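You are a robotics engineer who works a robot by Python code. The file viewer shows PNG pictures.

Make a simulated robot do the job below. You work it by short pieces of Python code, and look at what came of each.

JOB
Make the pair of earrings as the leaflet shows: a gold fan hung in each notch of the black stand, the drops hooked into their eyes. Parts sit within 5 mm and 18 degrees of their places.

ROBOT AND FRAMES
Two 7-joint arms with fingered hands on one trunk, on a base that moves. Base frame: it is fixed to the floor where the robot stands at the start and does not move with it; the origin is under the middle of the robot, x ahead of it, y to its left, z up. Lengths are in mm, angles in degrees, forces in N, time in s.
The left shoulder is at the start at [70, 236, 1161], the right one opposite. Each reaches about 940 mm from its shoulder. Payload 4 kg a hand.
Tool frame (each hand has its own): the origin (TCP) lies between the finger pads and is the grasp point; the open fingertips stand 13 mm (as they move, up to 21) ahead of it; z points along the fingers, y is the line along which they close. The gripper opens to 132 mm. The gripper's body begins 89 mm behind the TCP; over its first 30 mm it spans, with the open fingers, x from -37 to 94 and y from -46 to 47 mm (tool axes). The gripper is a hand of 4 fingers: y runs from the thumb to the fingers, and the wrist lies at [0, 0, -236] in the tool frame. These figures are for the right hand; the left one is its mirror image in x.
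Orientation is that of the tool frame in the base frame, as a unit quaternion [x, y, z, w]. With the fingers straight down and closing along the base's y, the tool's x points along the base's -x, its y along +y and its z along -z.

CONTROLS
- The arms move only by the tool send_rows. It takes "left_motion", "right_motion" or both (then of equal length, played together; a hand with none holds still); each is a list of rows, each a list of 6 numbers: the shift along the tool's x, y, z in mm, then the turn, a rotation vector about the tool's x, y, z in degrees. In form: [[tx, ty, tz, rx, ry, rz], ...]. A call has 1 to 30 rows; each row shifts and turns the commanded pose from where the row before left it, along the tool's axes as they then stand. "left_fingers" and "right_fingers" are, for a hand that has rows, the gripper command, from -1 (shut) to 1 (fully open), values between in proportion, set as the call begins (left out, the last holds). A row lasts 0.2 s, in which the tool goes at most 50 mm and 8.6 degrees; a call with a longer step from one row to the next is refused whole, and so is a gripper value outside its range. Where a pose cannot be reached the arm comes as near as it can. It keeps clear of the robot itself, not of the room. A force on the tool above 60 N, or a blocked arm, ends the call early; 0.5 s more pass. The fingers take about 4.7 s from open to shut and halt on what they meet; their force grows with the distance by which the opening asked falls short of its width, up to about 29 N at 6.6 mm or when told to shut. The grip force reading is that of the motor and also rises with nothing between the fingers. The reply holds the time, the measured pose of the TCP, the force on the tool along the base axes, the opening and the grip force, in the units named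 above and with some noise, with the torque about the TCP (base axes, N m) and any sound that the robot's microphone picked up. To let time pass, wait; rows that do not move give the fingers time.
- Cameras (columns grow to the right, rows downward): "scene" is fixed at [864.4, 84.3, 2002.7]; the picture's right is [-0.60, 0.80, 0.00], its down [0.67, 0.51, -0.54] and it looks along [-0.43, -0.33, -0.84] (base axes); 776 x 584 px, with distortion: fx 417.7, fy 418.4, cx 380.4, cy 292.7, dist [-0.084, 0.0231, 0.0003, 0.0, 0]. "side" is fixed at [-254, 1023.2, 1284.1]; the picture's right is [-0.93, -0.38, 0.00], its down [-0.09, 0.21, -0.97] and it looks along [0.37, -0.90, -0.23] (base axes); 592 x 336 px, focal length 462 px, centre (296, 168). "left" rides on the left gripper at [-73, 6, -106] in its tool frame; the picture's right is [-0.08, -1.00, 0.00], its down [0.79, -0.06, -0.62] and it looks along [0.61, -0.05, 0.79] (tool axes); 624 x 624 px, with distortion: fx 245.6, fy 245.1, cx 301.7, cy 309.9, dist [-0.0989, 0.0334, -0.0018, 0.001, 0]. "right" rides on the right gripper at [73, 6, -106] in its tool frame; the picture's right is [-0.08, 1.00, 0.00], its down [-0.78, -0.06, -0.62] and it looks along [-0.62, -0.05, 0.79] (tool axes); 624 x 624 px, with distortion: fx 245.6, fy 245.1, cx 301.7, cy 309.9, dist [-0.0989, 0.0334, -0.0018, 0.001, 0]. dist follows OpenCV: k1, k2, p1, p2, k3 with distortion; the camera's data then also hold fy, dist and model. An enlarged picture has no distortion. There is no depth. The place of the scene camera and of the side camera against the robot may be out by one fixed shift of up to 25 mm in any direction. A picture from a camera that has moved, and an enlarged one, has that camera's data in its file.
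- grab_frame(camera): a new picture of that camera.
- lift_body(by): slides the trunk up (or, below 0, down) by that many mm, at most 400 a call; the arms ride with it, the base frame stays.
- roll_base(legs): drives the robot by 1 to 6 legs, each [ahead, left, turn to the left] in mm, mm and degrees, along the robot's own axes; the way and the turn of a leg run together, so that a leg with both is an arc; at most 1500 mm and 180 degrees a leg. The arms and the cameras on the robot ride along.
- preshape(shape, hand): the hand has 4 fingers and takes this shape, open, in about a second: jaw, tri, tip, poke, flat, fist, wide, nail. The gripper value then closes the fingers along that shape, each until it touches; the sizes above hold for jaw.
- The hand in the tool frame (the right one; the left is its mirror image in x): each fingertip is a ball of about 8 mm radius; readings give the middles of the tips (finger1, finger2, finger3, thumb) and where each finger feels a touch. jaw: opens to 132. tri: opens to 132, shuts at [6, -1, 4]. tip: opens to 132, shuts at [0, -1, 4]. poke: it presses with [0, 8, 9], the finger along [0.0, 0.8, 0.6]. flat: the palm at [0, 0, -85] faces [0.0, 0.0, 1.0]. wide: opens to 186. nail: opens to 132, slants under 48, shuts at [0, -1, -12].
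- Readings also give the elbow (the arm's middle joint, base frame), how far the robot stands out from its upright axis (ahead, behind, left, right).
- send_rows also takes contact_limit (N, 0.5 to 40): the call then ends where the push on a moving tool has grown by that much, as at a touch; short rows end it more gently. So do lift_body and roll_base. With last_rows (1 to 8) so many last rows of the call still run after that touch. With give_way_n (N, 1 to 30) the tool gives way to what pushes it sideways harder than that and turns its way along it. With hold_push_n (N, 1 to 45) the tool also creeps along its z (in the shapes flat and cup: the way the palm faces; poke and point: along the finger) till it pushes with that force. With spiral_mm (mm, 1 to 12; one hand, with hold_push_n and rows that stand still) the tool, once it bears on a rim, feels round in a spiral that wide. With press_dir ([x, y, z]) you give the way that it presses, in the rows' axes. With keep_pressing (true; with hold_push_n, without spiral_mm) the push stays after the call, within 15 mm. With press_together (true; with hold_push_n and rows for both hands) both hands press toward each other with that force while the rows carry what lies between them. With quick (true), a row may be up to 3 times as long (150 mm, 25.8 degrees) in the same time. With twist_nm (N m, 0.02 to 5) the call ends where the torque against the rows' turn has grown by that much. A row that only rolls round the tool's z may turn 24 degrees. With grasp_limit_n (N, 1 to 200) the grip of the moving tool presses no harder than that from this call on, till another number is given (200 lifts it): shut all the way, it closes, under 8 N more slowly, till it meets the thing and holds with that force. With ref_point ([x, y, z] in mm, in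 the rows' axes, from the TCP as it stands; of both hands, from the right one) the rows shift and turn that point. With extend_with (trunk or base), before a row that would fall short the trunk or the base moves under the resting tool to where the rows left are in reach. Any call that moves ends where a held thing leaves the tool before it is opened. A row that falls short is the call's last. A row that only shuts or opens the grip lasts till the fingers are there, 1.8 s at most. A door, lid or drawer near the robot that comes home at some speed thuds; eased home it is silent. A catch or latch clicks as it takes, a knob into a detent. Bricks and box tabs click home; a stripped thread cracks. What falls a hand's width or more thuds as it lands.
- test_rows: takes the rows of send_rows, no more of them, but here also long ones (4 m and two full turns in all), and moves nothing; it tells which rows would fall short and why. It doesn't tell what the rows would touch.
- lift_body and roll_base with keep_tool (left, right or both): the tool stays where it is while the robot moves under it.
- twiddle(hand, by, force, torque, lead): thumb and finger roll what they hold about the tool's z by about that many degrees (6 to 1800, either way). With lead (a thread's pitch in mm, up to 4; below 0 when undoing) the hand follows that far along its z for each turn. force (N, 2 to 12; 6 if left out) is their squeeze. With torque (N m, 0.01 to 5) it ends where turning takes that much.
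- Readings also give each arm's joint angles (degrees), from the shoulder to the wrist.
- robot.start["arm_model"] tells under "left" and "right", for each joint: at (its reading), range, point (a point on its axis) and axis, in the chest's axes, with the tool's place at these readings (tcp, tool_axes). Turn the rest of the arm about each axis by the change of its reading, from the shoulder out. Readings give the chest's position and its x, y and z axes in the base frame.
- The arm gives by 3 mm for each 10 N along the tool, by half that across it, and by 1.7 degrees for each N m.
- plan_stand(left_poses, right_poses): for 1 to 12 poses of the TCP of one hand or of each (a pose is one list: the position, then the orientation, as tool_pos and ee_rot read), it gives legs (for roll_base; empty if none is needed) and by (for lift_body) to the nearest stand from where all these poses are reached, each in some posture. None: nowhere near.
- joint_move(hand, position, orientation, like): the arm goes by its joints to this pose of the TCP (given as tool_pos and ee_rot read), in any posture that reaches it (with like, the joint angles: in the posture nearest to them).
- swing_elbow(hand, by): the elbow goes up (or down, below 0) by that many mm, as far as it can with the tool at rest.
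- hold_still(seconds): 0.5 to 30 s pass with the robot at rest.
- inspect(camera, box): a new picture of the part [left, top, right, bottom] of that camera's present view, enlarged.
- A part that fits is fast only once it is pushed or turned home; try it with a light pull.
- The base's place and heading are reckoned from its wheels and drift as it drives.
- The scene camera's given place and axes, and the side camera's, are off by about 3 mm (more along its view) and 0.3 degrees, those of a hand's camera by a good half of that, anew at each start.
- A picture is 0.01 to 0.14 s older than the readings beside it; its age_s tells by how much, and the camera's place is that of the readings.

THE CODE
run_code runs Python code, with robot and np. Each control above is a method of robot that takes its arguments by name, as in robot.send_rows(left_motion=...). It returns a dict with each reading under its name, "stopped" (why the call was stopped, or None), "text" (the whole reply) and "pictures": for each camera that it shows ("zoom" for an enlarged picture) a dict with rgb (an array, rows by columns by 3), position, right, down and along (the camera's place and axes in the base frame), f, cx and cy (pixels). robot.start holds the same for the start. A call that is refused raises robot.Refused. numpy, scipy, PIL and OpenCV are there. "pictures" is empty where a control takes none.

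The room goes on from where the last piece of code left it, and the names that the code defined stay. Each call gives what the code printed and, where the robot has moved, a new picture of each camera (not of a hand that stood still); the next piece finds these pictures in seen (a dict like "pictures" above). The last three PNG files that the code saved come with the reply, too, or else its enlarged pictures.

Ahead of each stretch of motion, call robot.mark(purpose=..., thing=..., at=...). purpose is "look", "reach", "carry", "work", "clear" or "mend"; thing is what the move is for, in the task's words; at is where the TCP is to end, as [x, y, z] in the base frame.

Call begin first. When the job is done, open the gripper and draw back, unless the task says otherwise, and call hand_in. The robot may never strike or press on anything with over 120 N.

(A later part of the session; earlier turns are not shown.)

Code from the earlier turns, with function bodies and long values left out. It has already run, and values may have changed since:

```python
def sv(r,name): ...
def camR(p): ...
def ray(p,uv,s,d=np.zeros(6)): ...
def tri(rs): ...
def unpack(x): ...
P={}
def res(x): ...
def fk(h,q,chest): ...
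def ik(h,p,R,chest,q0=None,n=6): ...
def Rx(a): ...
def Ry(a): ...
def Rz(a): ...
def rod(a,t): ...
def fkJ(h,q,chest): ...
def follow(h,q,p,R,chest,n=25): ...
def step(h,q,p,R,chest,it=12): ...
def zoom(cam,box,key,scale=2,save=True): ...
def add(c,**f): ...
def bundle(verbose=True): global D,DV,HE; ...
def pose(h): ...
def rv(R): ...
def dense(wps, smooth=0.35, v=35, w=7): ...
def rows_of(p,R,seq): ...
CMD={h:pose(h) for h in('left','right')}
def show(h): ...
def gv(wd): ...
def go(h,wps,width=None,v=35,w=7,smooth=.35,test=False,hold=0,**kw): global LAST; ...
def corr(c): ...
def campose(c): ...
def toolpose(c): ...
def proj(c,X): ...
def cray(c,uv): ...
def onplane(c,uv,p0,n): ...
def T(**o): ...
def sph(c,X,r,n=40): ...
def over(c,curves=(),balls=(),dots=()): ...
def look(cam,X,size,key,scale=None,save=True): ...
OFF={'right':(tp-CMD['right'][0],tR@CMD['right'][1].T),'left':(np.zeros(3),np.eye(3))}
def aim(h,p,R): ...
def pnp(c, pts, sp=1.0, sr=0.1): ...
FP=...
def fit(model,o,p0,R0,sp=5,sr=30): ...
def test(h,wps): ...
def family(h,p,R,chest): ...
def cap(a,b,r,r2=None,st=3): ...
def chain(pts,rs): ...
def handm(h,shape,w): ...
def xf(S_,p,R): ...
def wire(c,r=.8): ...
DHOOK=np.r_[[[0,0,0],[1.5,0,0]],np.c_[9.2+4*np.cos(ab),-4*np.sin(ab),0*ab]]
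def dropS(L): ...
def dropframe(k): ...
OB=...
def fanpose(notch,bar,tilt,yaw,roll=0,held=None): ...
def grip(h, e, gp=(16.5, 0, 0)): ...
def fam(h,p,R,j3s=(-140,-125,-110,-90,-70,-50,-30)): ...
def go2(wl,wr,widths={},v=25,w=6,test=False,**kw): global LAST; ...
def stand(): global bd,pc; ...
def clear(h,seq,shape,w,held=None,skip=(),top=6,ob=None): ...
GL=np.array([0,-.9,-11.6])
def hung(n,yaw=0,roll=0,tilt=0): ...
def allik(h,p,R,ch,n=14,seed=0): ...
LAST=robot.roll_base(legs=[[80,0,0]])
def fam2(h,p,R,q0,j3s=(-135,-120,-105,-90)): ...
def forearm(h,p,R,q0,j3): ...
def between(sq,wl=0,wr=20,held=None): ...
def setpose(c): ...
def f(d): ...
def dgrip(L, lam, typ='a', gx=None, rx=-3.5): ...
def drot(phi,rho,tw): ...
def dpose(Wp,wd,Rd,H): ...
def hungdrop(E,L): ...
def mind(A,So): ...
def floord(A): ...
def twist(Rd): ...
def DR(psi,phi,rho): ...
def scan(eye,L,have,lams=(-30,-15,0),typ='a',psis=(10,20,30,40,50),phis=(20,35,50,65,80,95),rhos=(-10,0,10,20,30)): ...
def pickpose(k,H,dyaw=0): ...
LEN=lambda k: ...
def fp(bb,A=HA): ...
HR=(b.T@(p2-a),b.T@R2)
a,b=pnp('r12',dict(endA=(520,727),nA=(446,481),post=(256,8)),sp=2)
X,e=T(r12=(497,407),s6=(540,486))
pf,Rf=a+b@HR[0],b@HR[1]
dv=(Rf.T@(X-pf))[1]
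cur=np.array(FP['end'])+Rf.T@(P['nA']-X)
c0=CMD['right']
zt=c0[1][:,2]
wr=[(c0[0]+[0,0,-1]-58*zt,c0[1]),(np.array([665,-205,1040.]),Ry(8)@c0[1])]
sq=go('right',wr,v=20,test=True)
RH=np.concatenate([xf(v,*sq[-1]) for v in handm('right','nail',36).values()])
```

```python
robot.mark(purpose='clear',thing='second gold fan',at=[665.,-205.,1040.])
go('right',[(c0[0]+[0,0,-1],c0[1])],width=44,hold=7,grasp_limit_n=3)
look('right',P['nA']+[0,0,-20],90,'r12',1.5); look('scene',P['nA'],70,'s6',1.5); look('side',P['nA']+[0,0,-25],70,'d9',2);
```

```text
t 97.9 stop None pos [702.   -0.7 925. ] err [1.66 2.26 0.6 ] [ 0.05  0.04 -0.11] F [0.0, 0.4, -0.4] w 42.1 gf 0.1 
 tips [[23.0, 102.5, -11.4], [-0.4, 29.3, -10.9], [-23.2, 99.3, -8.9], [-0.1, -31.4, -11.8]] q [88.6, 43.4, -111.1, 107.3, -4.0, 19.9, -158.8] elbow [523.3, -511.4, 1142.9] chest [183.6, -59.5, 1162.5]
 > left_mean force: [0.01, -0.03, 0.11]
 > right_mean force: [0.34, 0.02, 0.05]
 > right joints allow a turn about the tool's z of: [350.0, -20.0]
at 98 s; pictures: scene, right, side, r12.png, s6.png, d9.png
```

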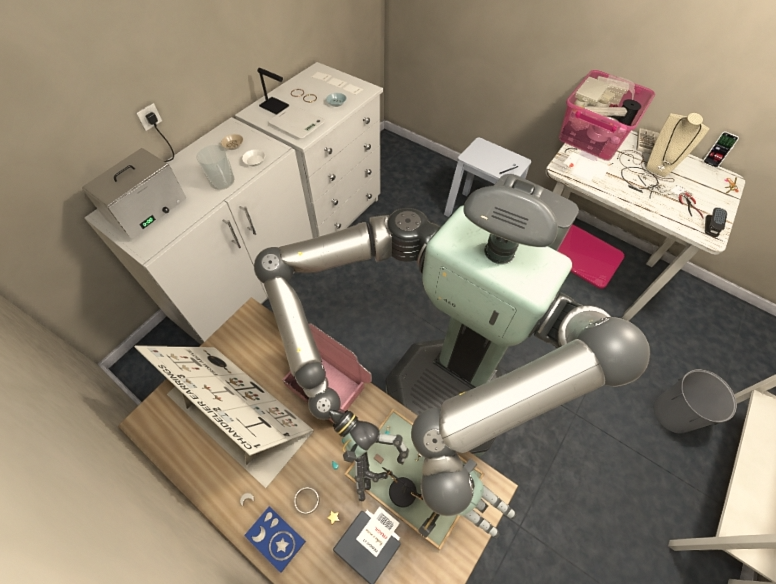

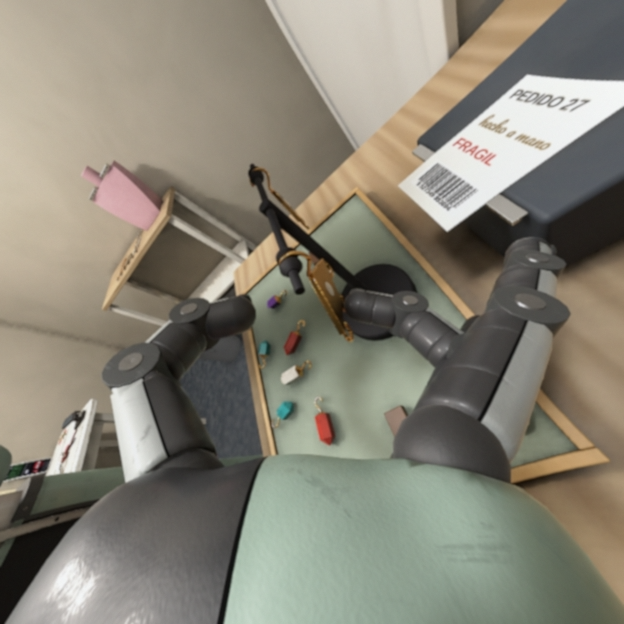

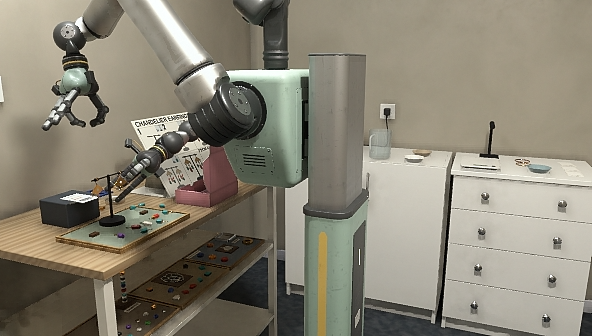

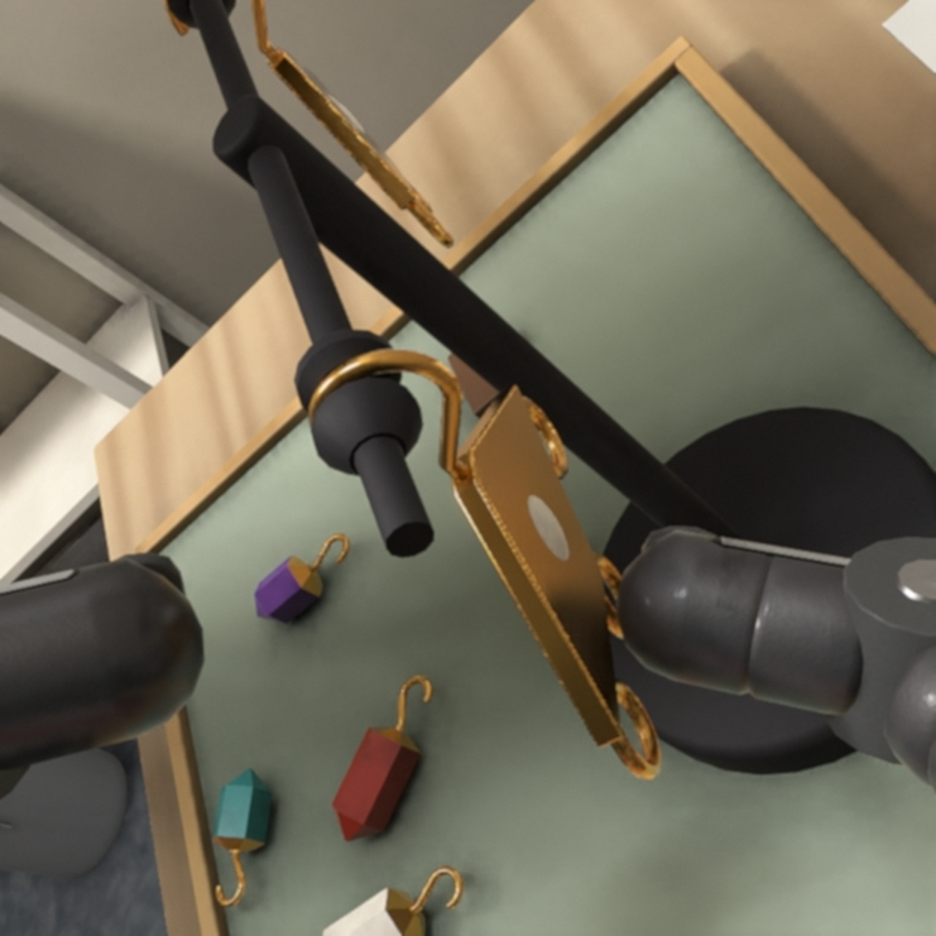

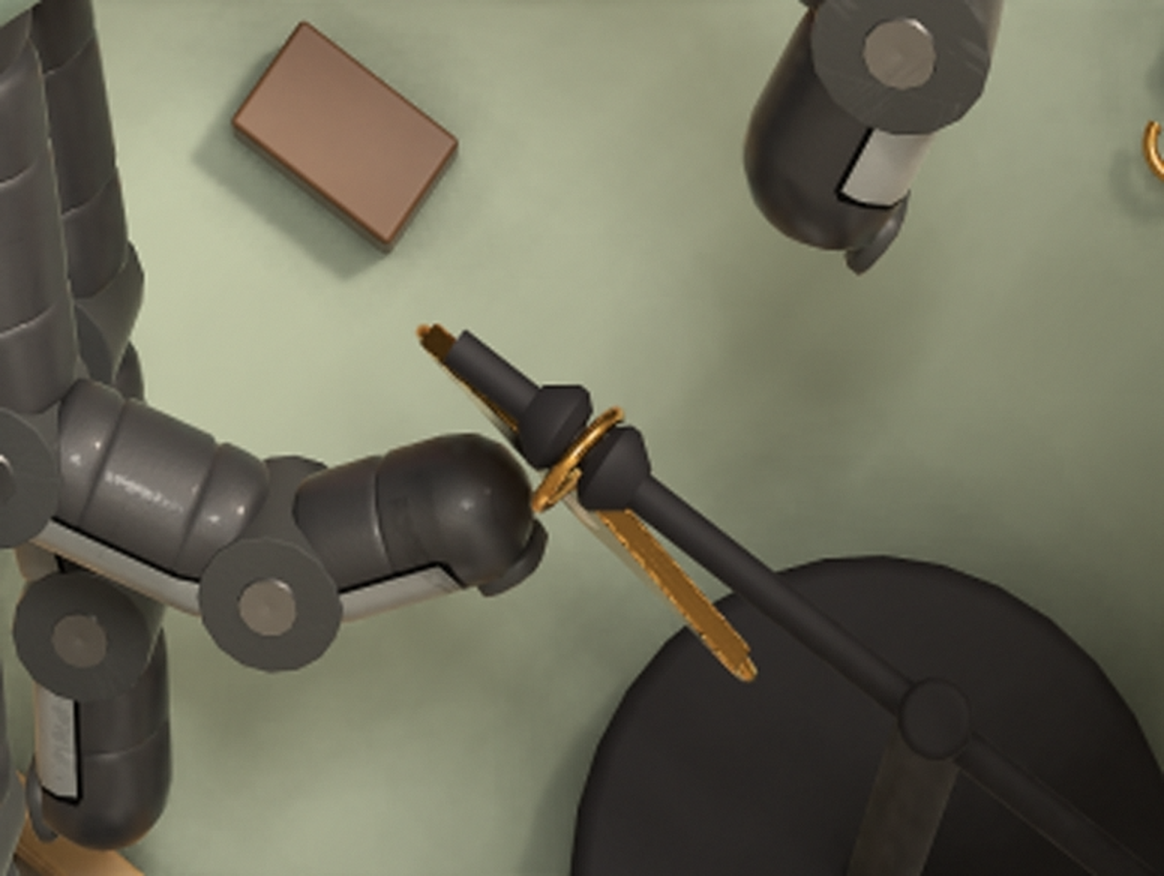

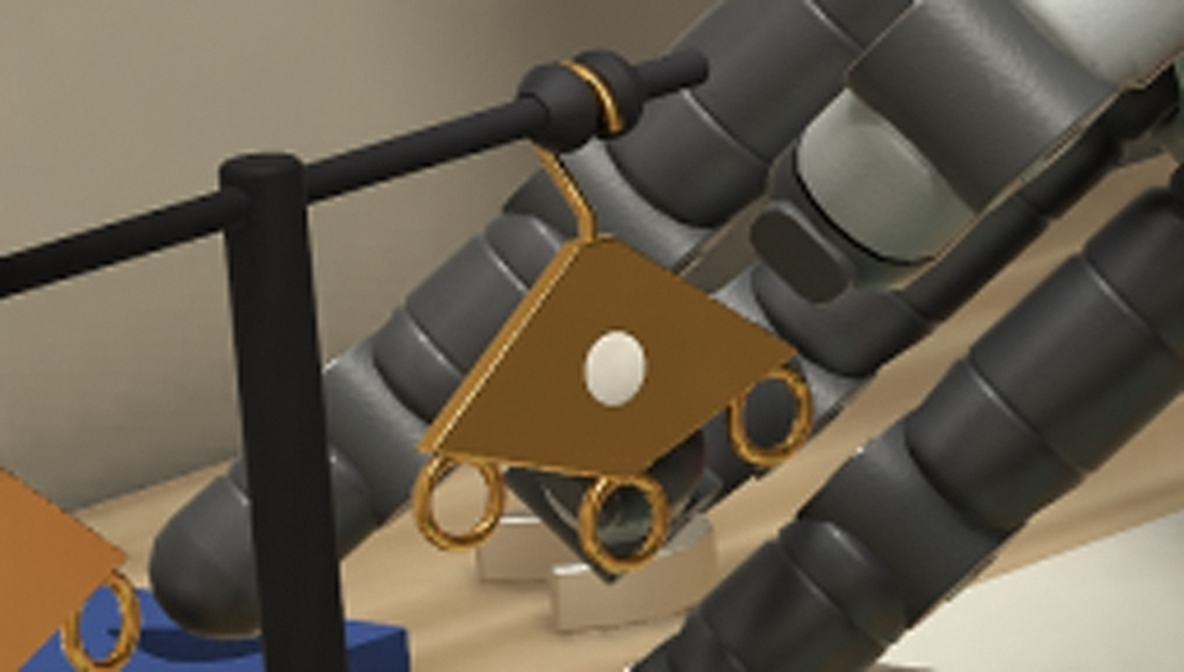

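```python
c0=CMD['right']; zt=c0[1][:,2]
wr=[(c0[0]+[5,0,0]-58*zt,c0[1]),(np.array([665,-205,1040.]),Ry(8)@c0[1])]
H1=dgrip(29,-10,gx=-14,rx=-5); pp=pickpose('R1',H1)
OFF['left']=(np.array([-1.6,1.3,2.0]),np.eye(3))
wl=[aim('left',pp[0]+[-25,40,175],Rz(15)@pp[1]),aim('left',pp[0]+[-25,-15,70],pp[1]),aim('left',pp[0]+[0,0,24],pp[1])]
sq=go2(wl,wr,v=22,w=6,test=True); between(sq,22,44)
clear('left',dense([CMD['left']]+sq['left'],v=6),'nail',22,top=8)
```

```text
22 every row is in reach
left fingertips at the last pose, as now bent (base frame): [[723.0, -74.0, 849.0], [642.0, -45.0, 847.0], [730.0, -30.0, 860.0], [610.0, -42.0, 845.0]]
right fingertips at the last pose, as now bent (base frame): [[753.0, -233.0, 989.0], [687.0, -220.0, 1023.0], [718.0, -240.0, 961.0], [644.0, -205.0, 1065.0]]
[157, 146, 137, 129, 122, 117, 112, 109, 105, 87, 71, 56, 42, 30, 21, 21, 32, 50, 59, 59, 68, 75]
62 [('splay-hungA', -2.2, 43), ('splay-bar', 1.0, 42), ('thumb-R1', 14.0, 61), ('fing-R1', 19.0, 61), ('splay-floor', 20.6, 61), ('thumb-floor', 21.0, 61), ('splay-T4', 22.0, 61), ('thumb-T2', 23.1, 61)]
at 98 s; pictures: scene, side
```

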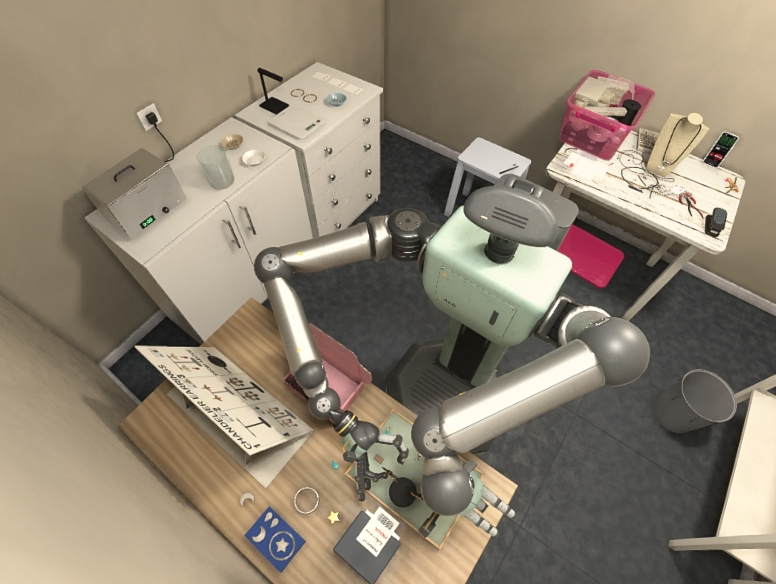

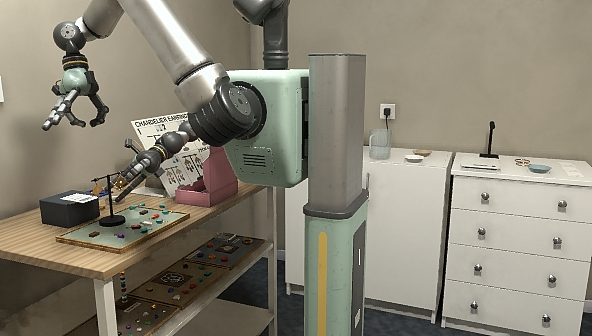

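```python
wl=[aim('left',pp[0]+[-52,55,175],Rz(15)@pp[1]),aim('left',pp[0]+[-48,0,62],pp[1]),aim('left',pp[0]+[0,0,22],pp[1])]
sq=go2(wl,wr,v=22,w=6,test=True); between(sq,22,44)
sq2=dense([CMD['left']]+sq['left'],v=6); clear('left',sq2,'nail',22,top=8)
HM22=np.concatenate(list(handm('left','nail',22).values())); ST=np.concatenate([OB[k] for k in('bar','post','hungA','hungB')])
if min(mind(xf(HM22,*s_),ST) for s_ in sq2)>12:
    robot.mark(purpose='reach',thing='first red drop',at=[float(v) for v in pp[0].round()])
    go2(wl,wr,widths={'left':22},v=22,w=6)
    gw=pp[0]+pp[1]@GL
    look('left',gw+[0,0,6],80,'l4',2); look('side',gw+[0,0,8],70,'d9',2); look('right',P['nA']+[0,20,-25],130,'r12',1.5)
```

```text
22 every row is in reach
left fingertips at the last pose, as now bent (base frame): [[723.0, -74.0, 847.0], [642.0, -45.0, 845.0], [730.0, -30.0, 858.0], [610.0, -42.0, 843.0]]
right fingertips at the last pose, as now bent (base frame): [[753.0, -233.0, 989.0], [687.0, -220.0, 1023.0], [718.0, -240.0, 961.0], [644.0, -205.0, 1065.0]]
[157, 147, 138, 132, 127, 124, 122, 120, 102, 87, 75, 65, 57, 50, 47, 51, 62, 78, 75, 70, 72, 75]
64 [('thumb-R1', 12.4, 63), ('fing-R1', 17.5, 63), ('splay-floor', 18.6, 63), ('thumb-floor', 19.0, 63), ('splay-T4', 20.3, 63), ('splay-hungA', 21.4, 54), ('thumb-T2', 21.8, 63), ('fing-floor', 22.0, 63)]
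t 103.5 stop None pos [626.1 -43.6 834.9] err [-0.39 -1.76  2.83] [0.16 0.03 0.36] F [-0.4, 0.2, 0.0] w 20.6 gf 0.1 
 tips [[-22.7, 97.5, -8.5], [0.6, 18.6, -10.5], [23.0, 102.1, -11.7], [0.5, -21.2, -11.8]] q [124.8, -7.0, -131.0, 110.0, -49.2, 17.2, -165.0] elbow [543.4, 109.0, 1339.5] chest [183.1, -61.7, 1161.7]
 > left joints allow a turn about the tool's z of: [10.0, -340.0]
 > right joints allow a turn about the tool's z of: [330.0, -20.0]
t 103.5 stop None pos [ 665.4 -202.7 1039.6] err [ 0.4  2.3 -0.4] [ 0.07 -0.1  -0.28] F [0.4, -0.2, -0.7] w 42.1 gf 0.0 
 tips [[23.0, 102.5, -11.4], [-0.4, 29.3, -10.9], [-22.2, 98.1, -7.7], [-0.1, -31.4, -11.8]] q [106.1, 73.6, -109.5, 114.3, -22.4, 47.0, -153.7] elbow [374.0, -618.5, 1187.1] chest [183.1, -61.7, 1161.7]
 > left joints allow a turn about the tool's z of: [10.0, -340.0]
 > right joints allow a turn about the tool's z of: [330.0, -20.0]
at 103 s; pictures: scene, right, left, side, l4.png, d9.png, r12.png
```

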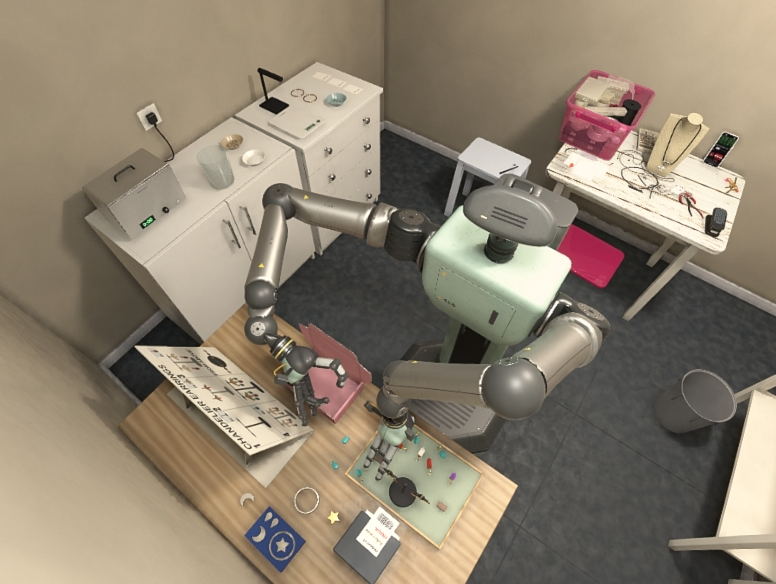

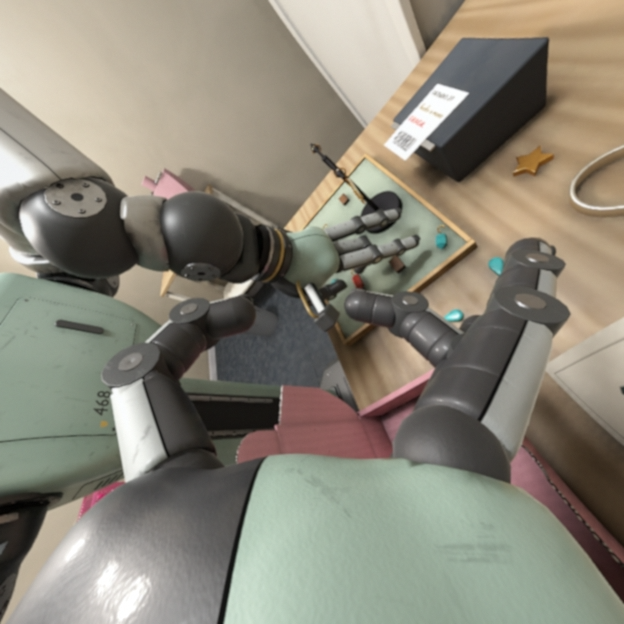

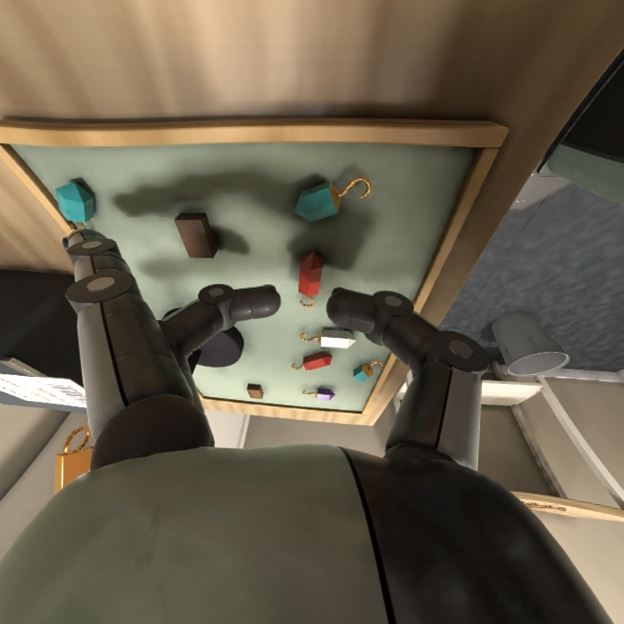

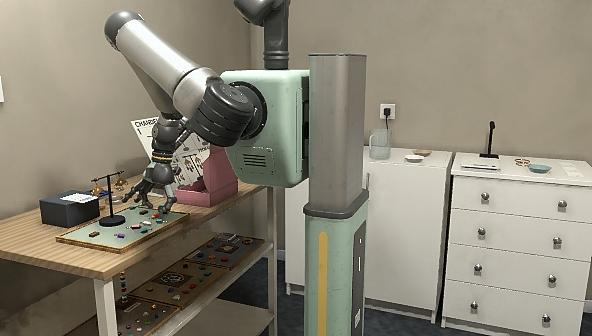

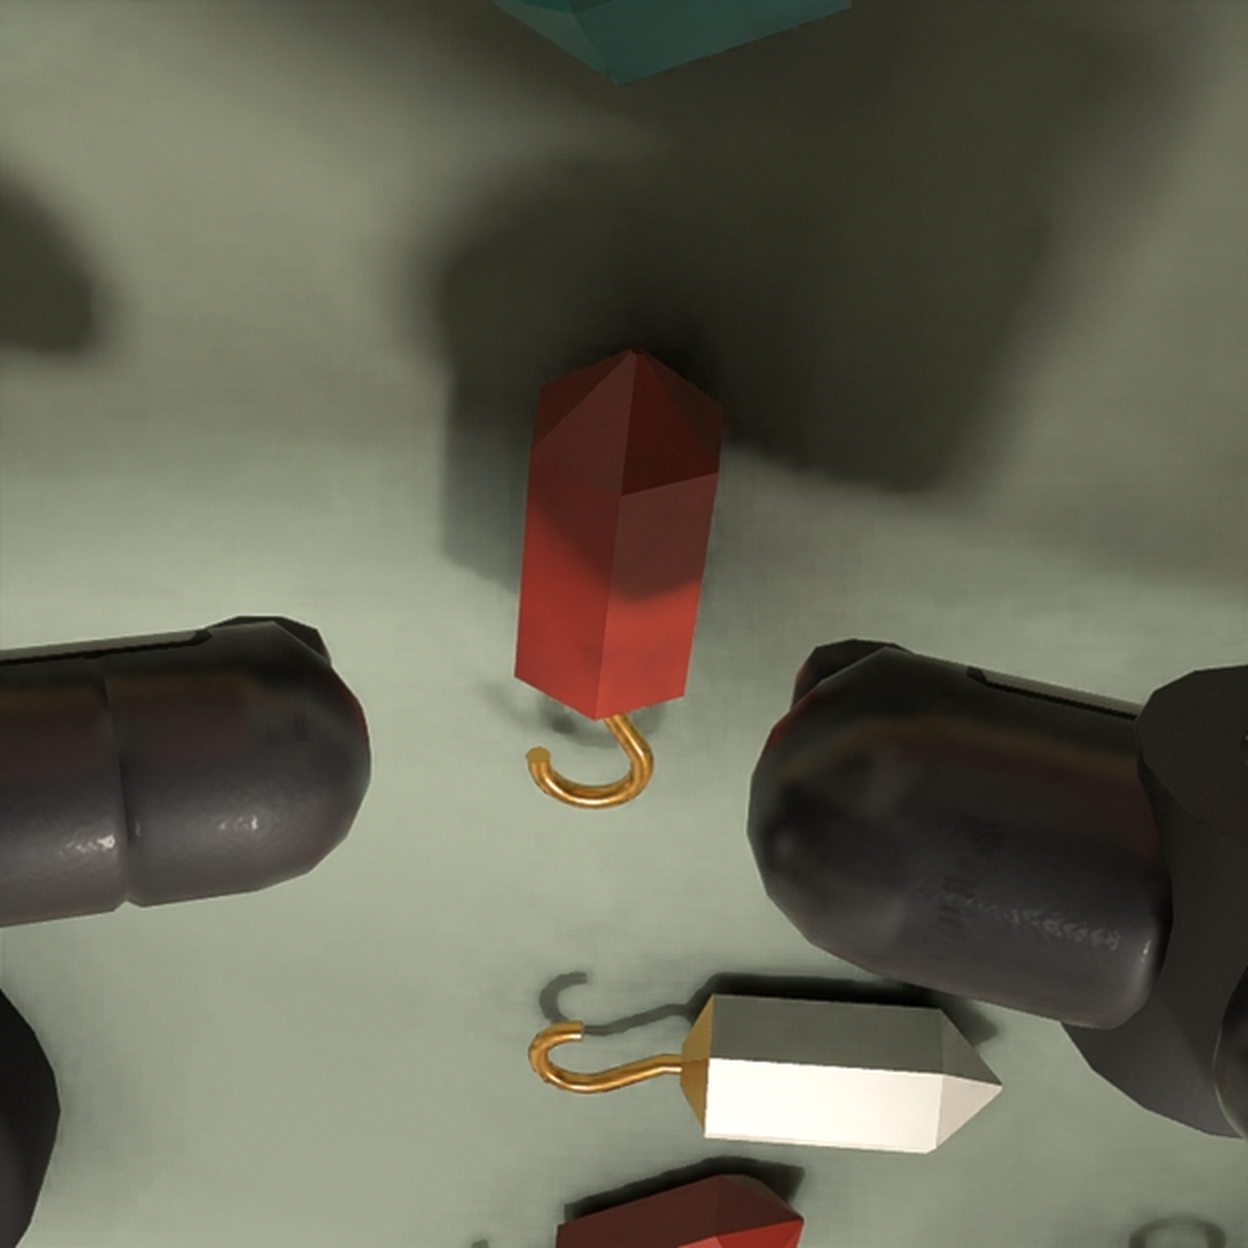

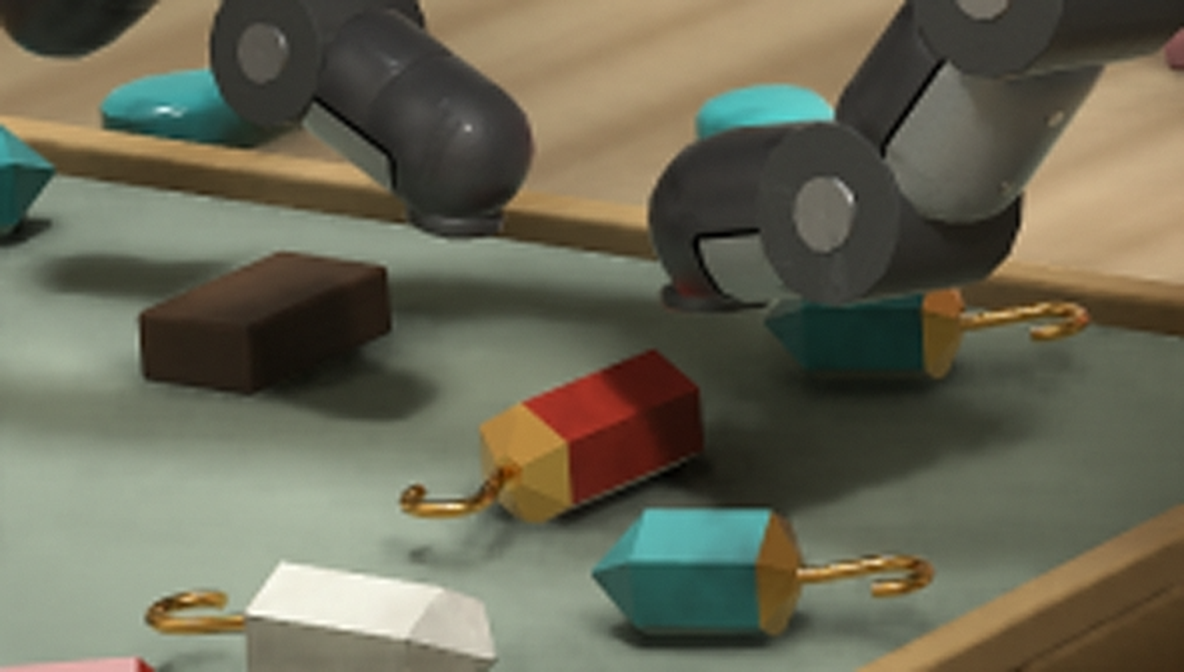

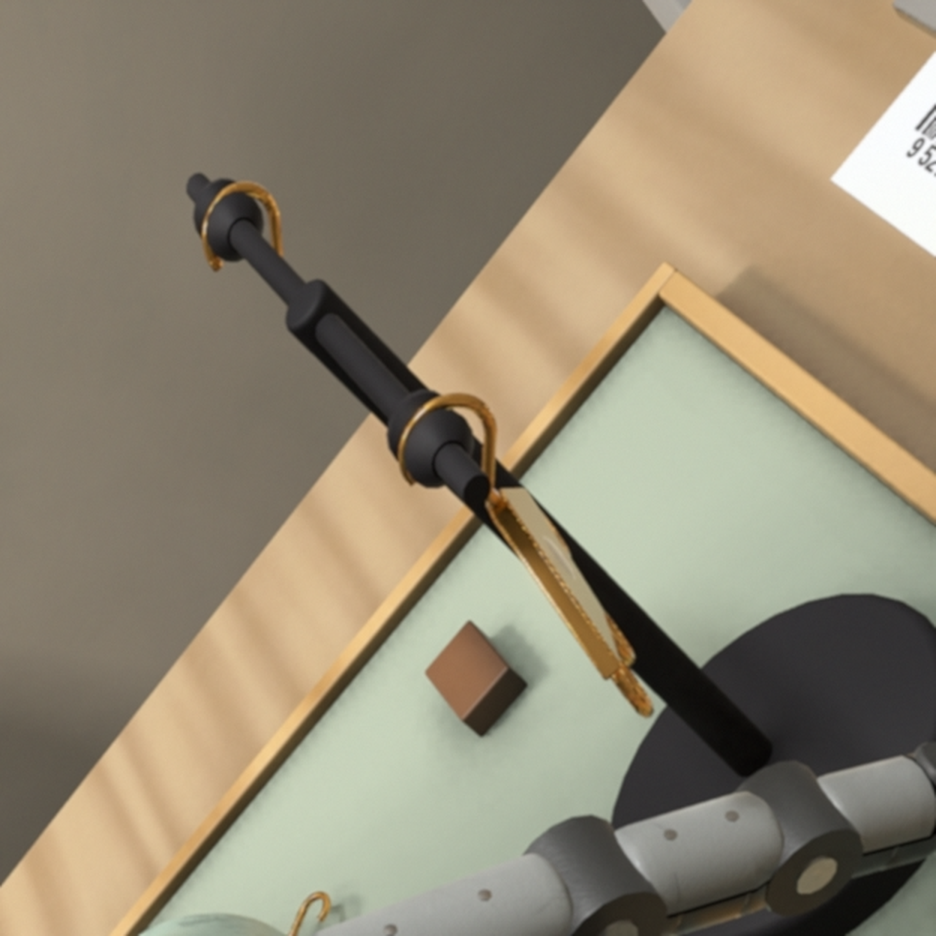

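```python
def DP(L,r=6.9):
    d=dict(tip=[-L,0,0],root=[0,0,0],end=[9.1,-4,0],top=[13.2,0,0],back=[9.2,4,0],neck=[1.5,0,0])
    for n,x in(('a',-3),('b',-L+6)):
        for k,an in(('t',0),('lt',60),('lb',120),('d',180),('rb',240),('rt',300)): d[n+k]=[x,r*np.sin(np.radians(an)),r*np.cos(np.radians(an))]
    return d
def dcurv(L,p,R):
    d=DP(L); ks=['t','lt','lb','d','rb','rt','t']
    cs=[DHOOK,[d['a'+k] for k in ks],[d['b'+k] for k in ks]]+[[d['a'+k],d['b'+k],d['tip']] for k in('t','lt','rt')]
    return [np.array(c,float)@R.T+p for c in cs]
def balls(a,b,w): return [(a+b@[0,w/2+8,-10.7],8),(a+b@[0,-w/2-9.6,-12.3],9.4)]
oL=dict(tip=(636,352),end=(538,757),bt=(621,496),brt=(531,451),blt=(718,472),at=(596,720),art=(515,676),alt=(685,695),brb=(541,387),blb=(723,407))
pd,Rd=dropframe('R1')
for k in oL: P['_'+k]=pd+Rd@DP(29)[k]
a,b=pnp('l4',dict({'_'+k:v for k,v in oL.items()},Wtip=(1001,1087),Wend=(581,1030)),sp=2,sr=.2)
p2,R2=fit(DP(29),{'l4':oL},pd,Rd); print(p2-pd,rv(Rd.T@R2))
for c in('l4','d9'): over(c,dcurv(29,p2,R2),balls=balls(a,b,21.5))
```

```text
pnp [-1.11  0.29 -0.45  0.1   0.01  0.05] res mm 0.23973283271127885
tool [625.45 -43.82 835.46] off [-1.04 -1.98  3.38] [ 0.33 -0.09  0.18]
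fit res mm [ 0.1 -0.   0.   0.1 -0.   0.1 -0.   0.1  0.   0.  -0.  -0.   0.1 -0.1 -0.1 -0.1  0.  -0.1 -0.  -0.1]
[-0.1  -0.82  0.75] [-0.06  0.84  0.14]
at 103 s; pictures: l4.png, d9.png
```

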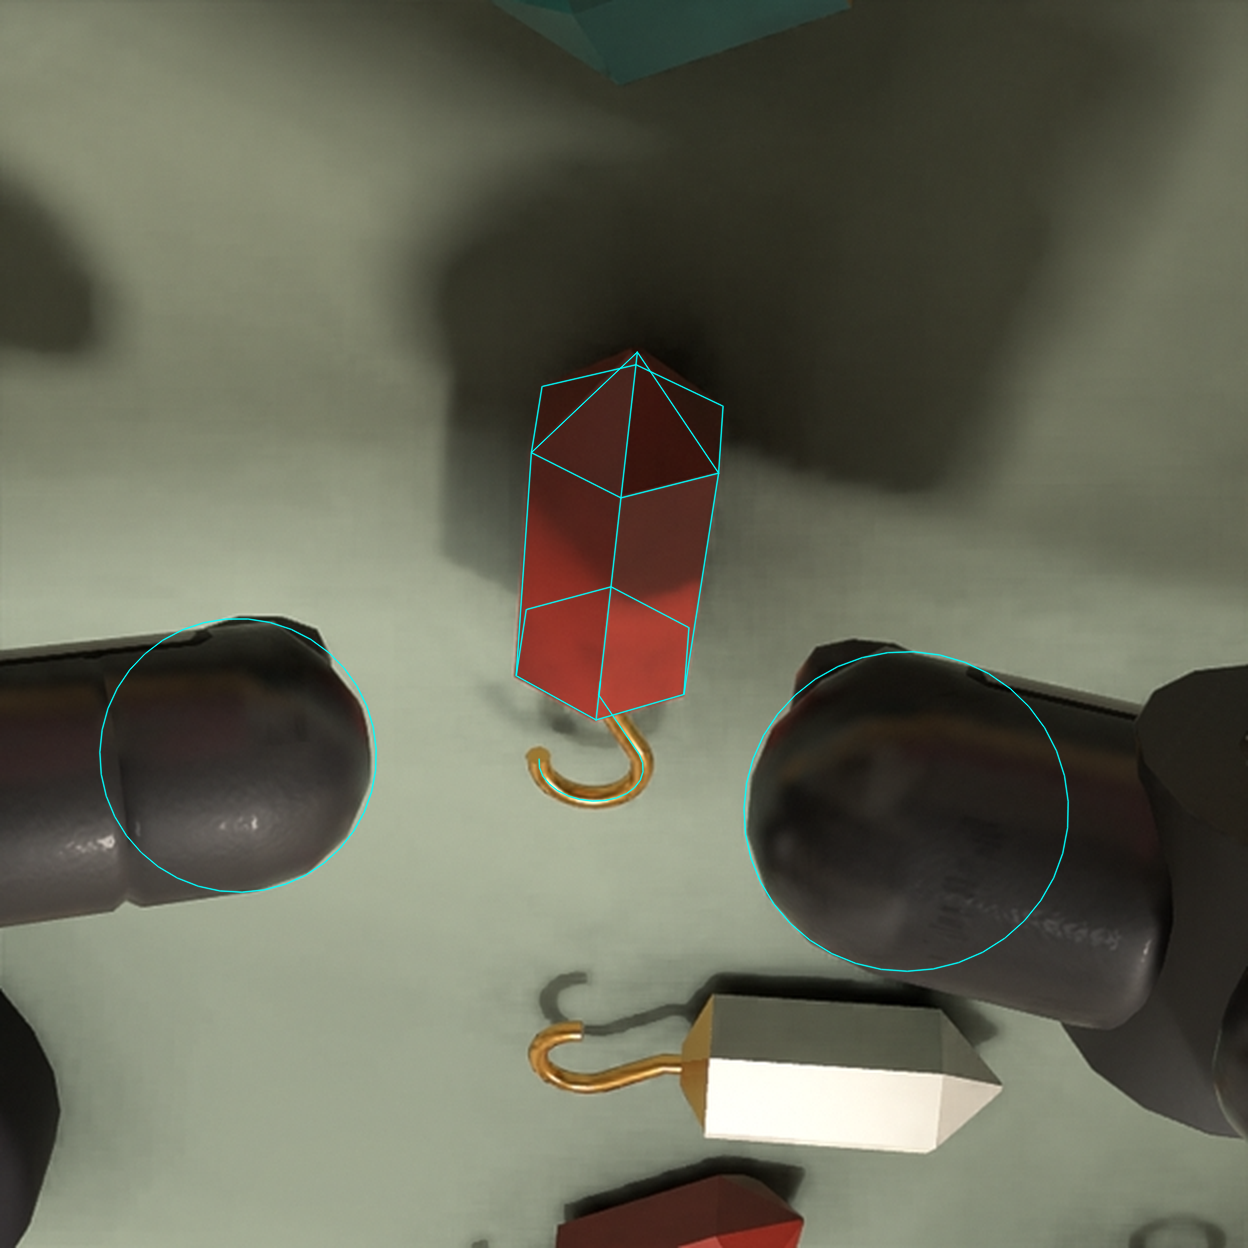

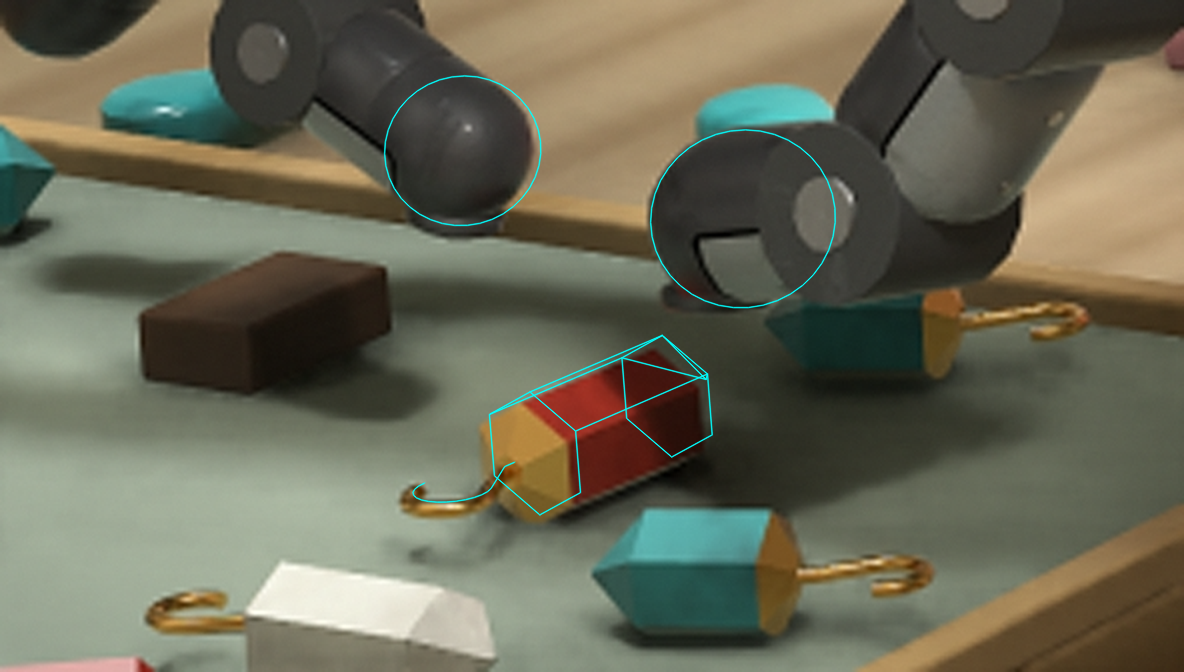

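```python
DP.__defaults__=(7.0,)
OFF['left']=(OFF['left'][0]+[.2,.2,0],OFF['left'][1])
go('left',[aim('left',pp[0]+[0,0,12],pp[1]),aim('left',pp[0]+[0,0,.3],pp[1])],v=6)
look('left',gw,60,'l4',2); look('side',gw+[0,0,3],70,'d9',2);
```

```text
t 105.0 stop None pos [626.4 -38.6 810.6] err [0.67 0.16 1.61] [ 0.16 -0.19  0.43] F [0.5, 1.1, 3.3] w 21.3 gf 0.1 
 tips [[-22.7, 97.5, -8.5], [0.6, 18.6, -10.5], [23.0, 102.1, -11.7], [0.4, -19.4, -13.7]] q [121.9, -7.3, -132.8, 109.8, -48.2, 14.1, -164.9] elbow [550.5, 108.9, 1323.9] chest [182.8, -61.4, 1161.8]
 > left_touch: [-, -, -, [-5.5, -22.1, -4.6]]
 > left joints allow a turn about the tool's z of: [10.0, -350.0]
at 105 s; pictures: scene, left, side, l4.png, d9.png
```

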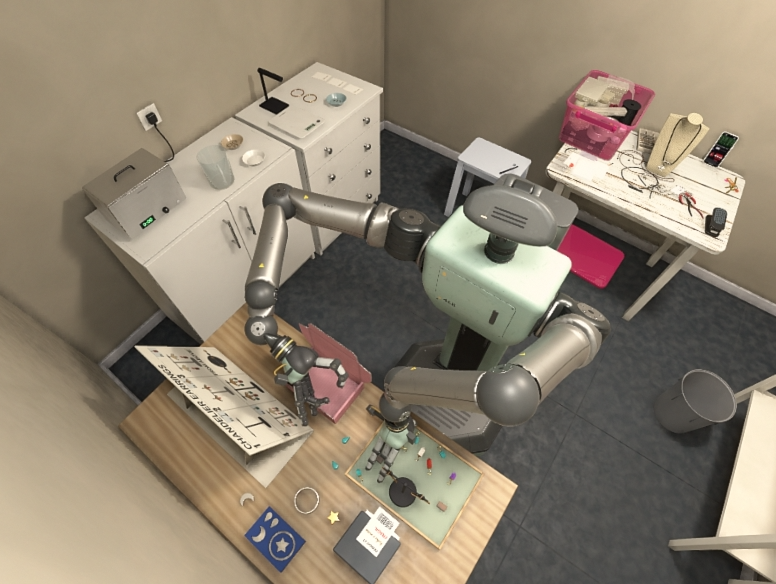

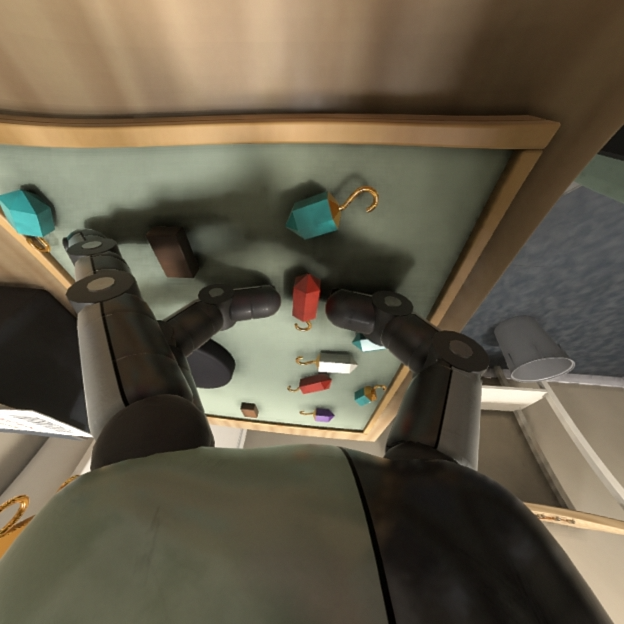

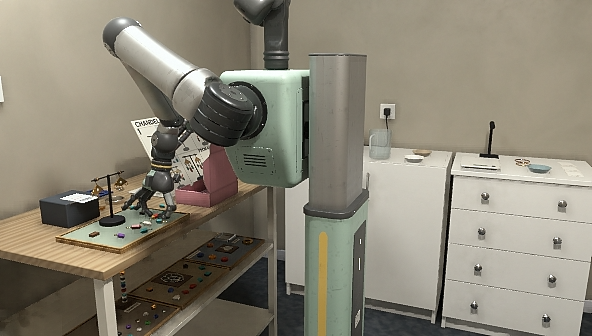

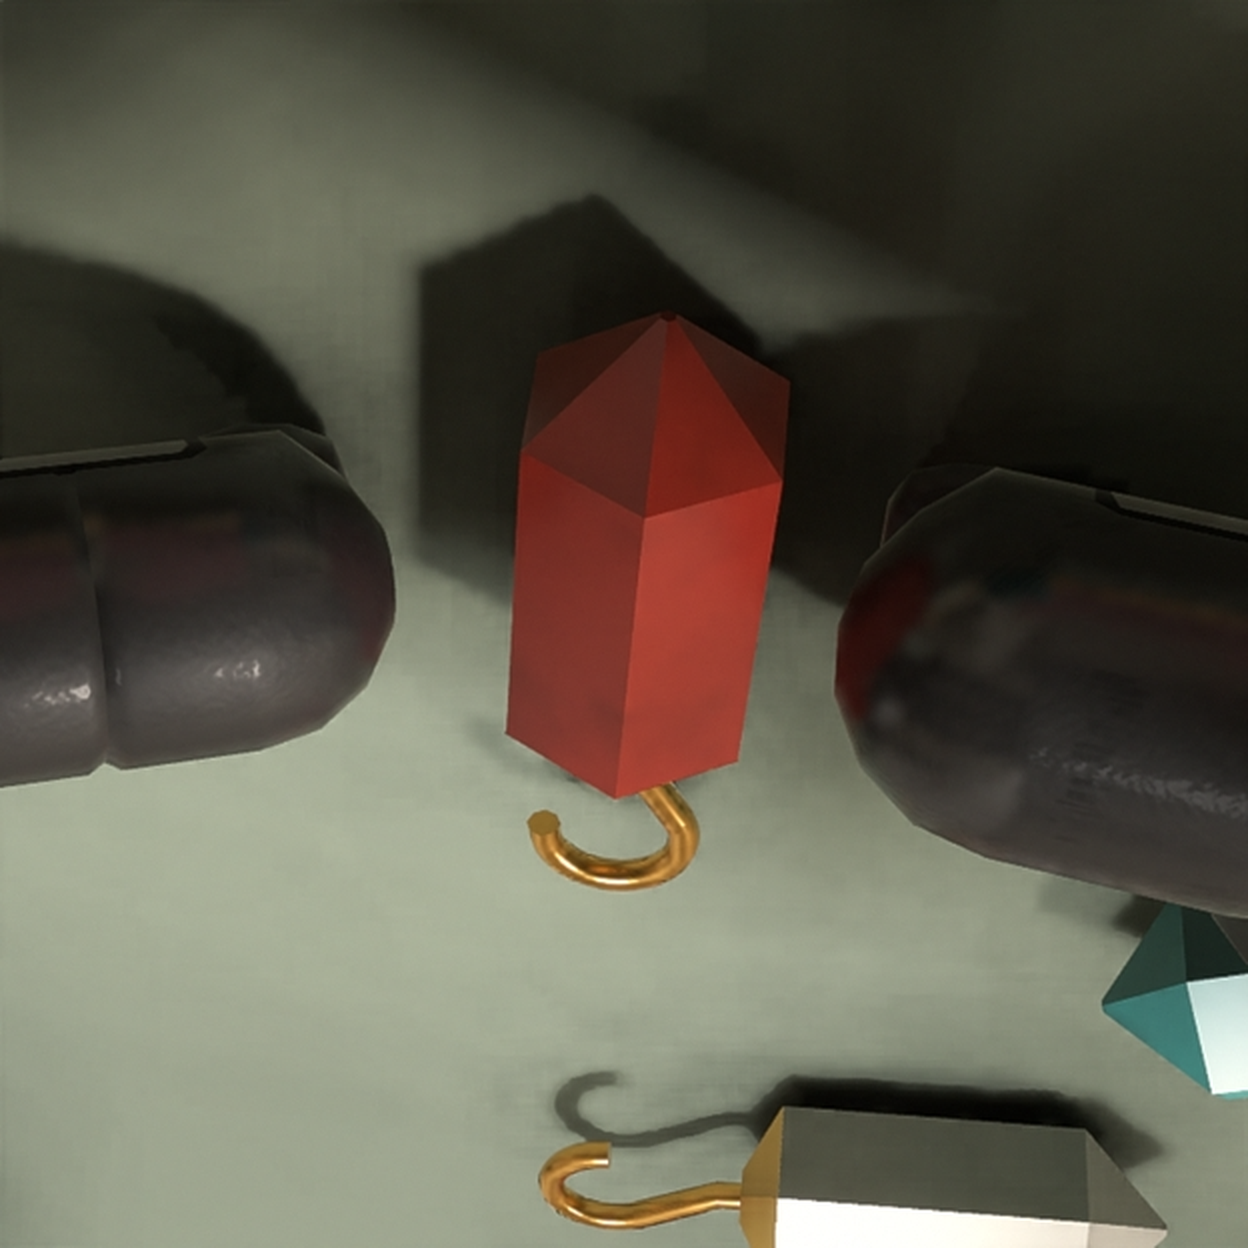

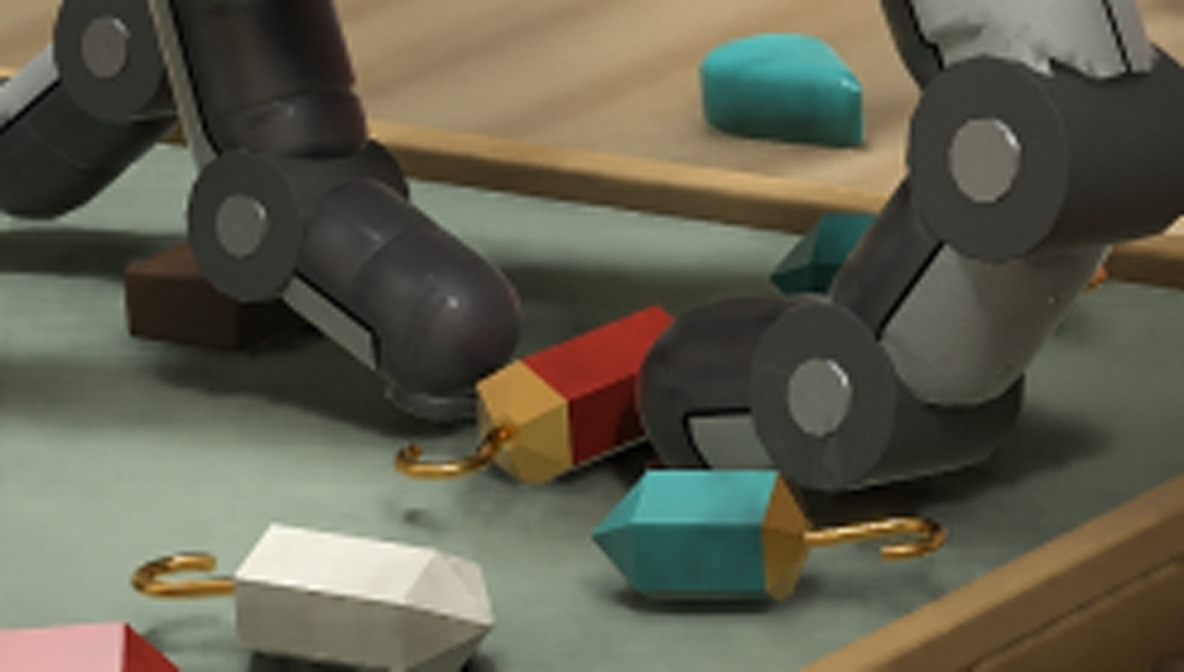

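```python
c0=CMD['left']
go('left',[(c0[0]+[0,0,.9],c0[1])],width=0,hold=4,grasp_limit_n=3)
look('left',gw,60,'l4',2); look('side',gw+[0,0,3],70,'d9',2);
```

```text
t 107.8 stop None pos [626.6 -38.6 810.6] err [0.87 0.16 0.71] [-0.16 -0.02  0.51] F [-0.1, 0.7, 1.6] w 8.3 gf 2.9 
 tips [[-23.4, 91.5, -3.9], [0.0, 10.8, -11.1], [23.1, 91.5, -3.9], [0.0, -14.1, -12.8]] q [121.9, -6.9, -132.9, 109.8, -48.0, 14.1, -165.2] elbow [550.9, 111.1, 1323.5] chest [182.9, -61.5, 1161.8]
 > left_mean force: [-0.11, -0.04, 1.31]
 > left_touch: [[-23.4, 91.1, 3.5], [-1.6, 5.6, -7.8], -, [-1.4, -7.8, -8.3]]
 > right_mean force: [-0.03, 0.0, 0.02]
 > left joints allow a turn about the tool's z of: [10.0, -350.0]
at 108 s; pictures: scene, left, side, l4.png, d9.png
```

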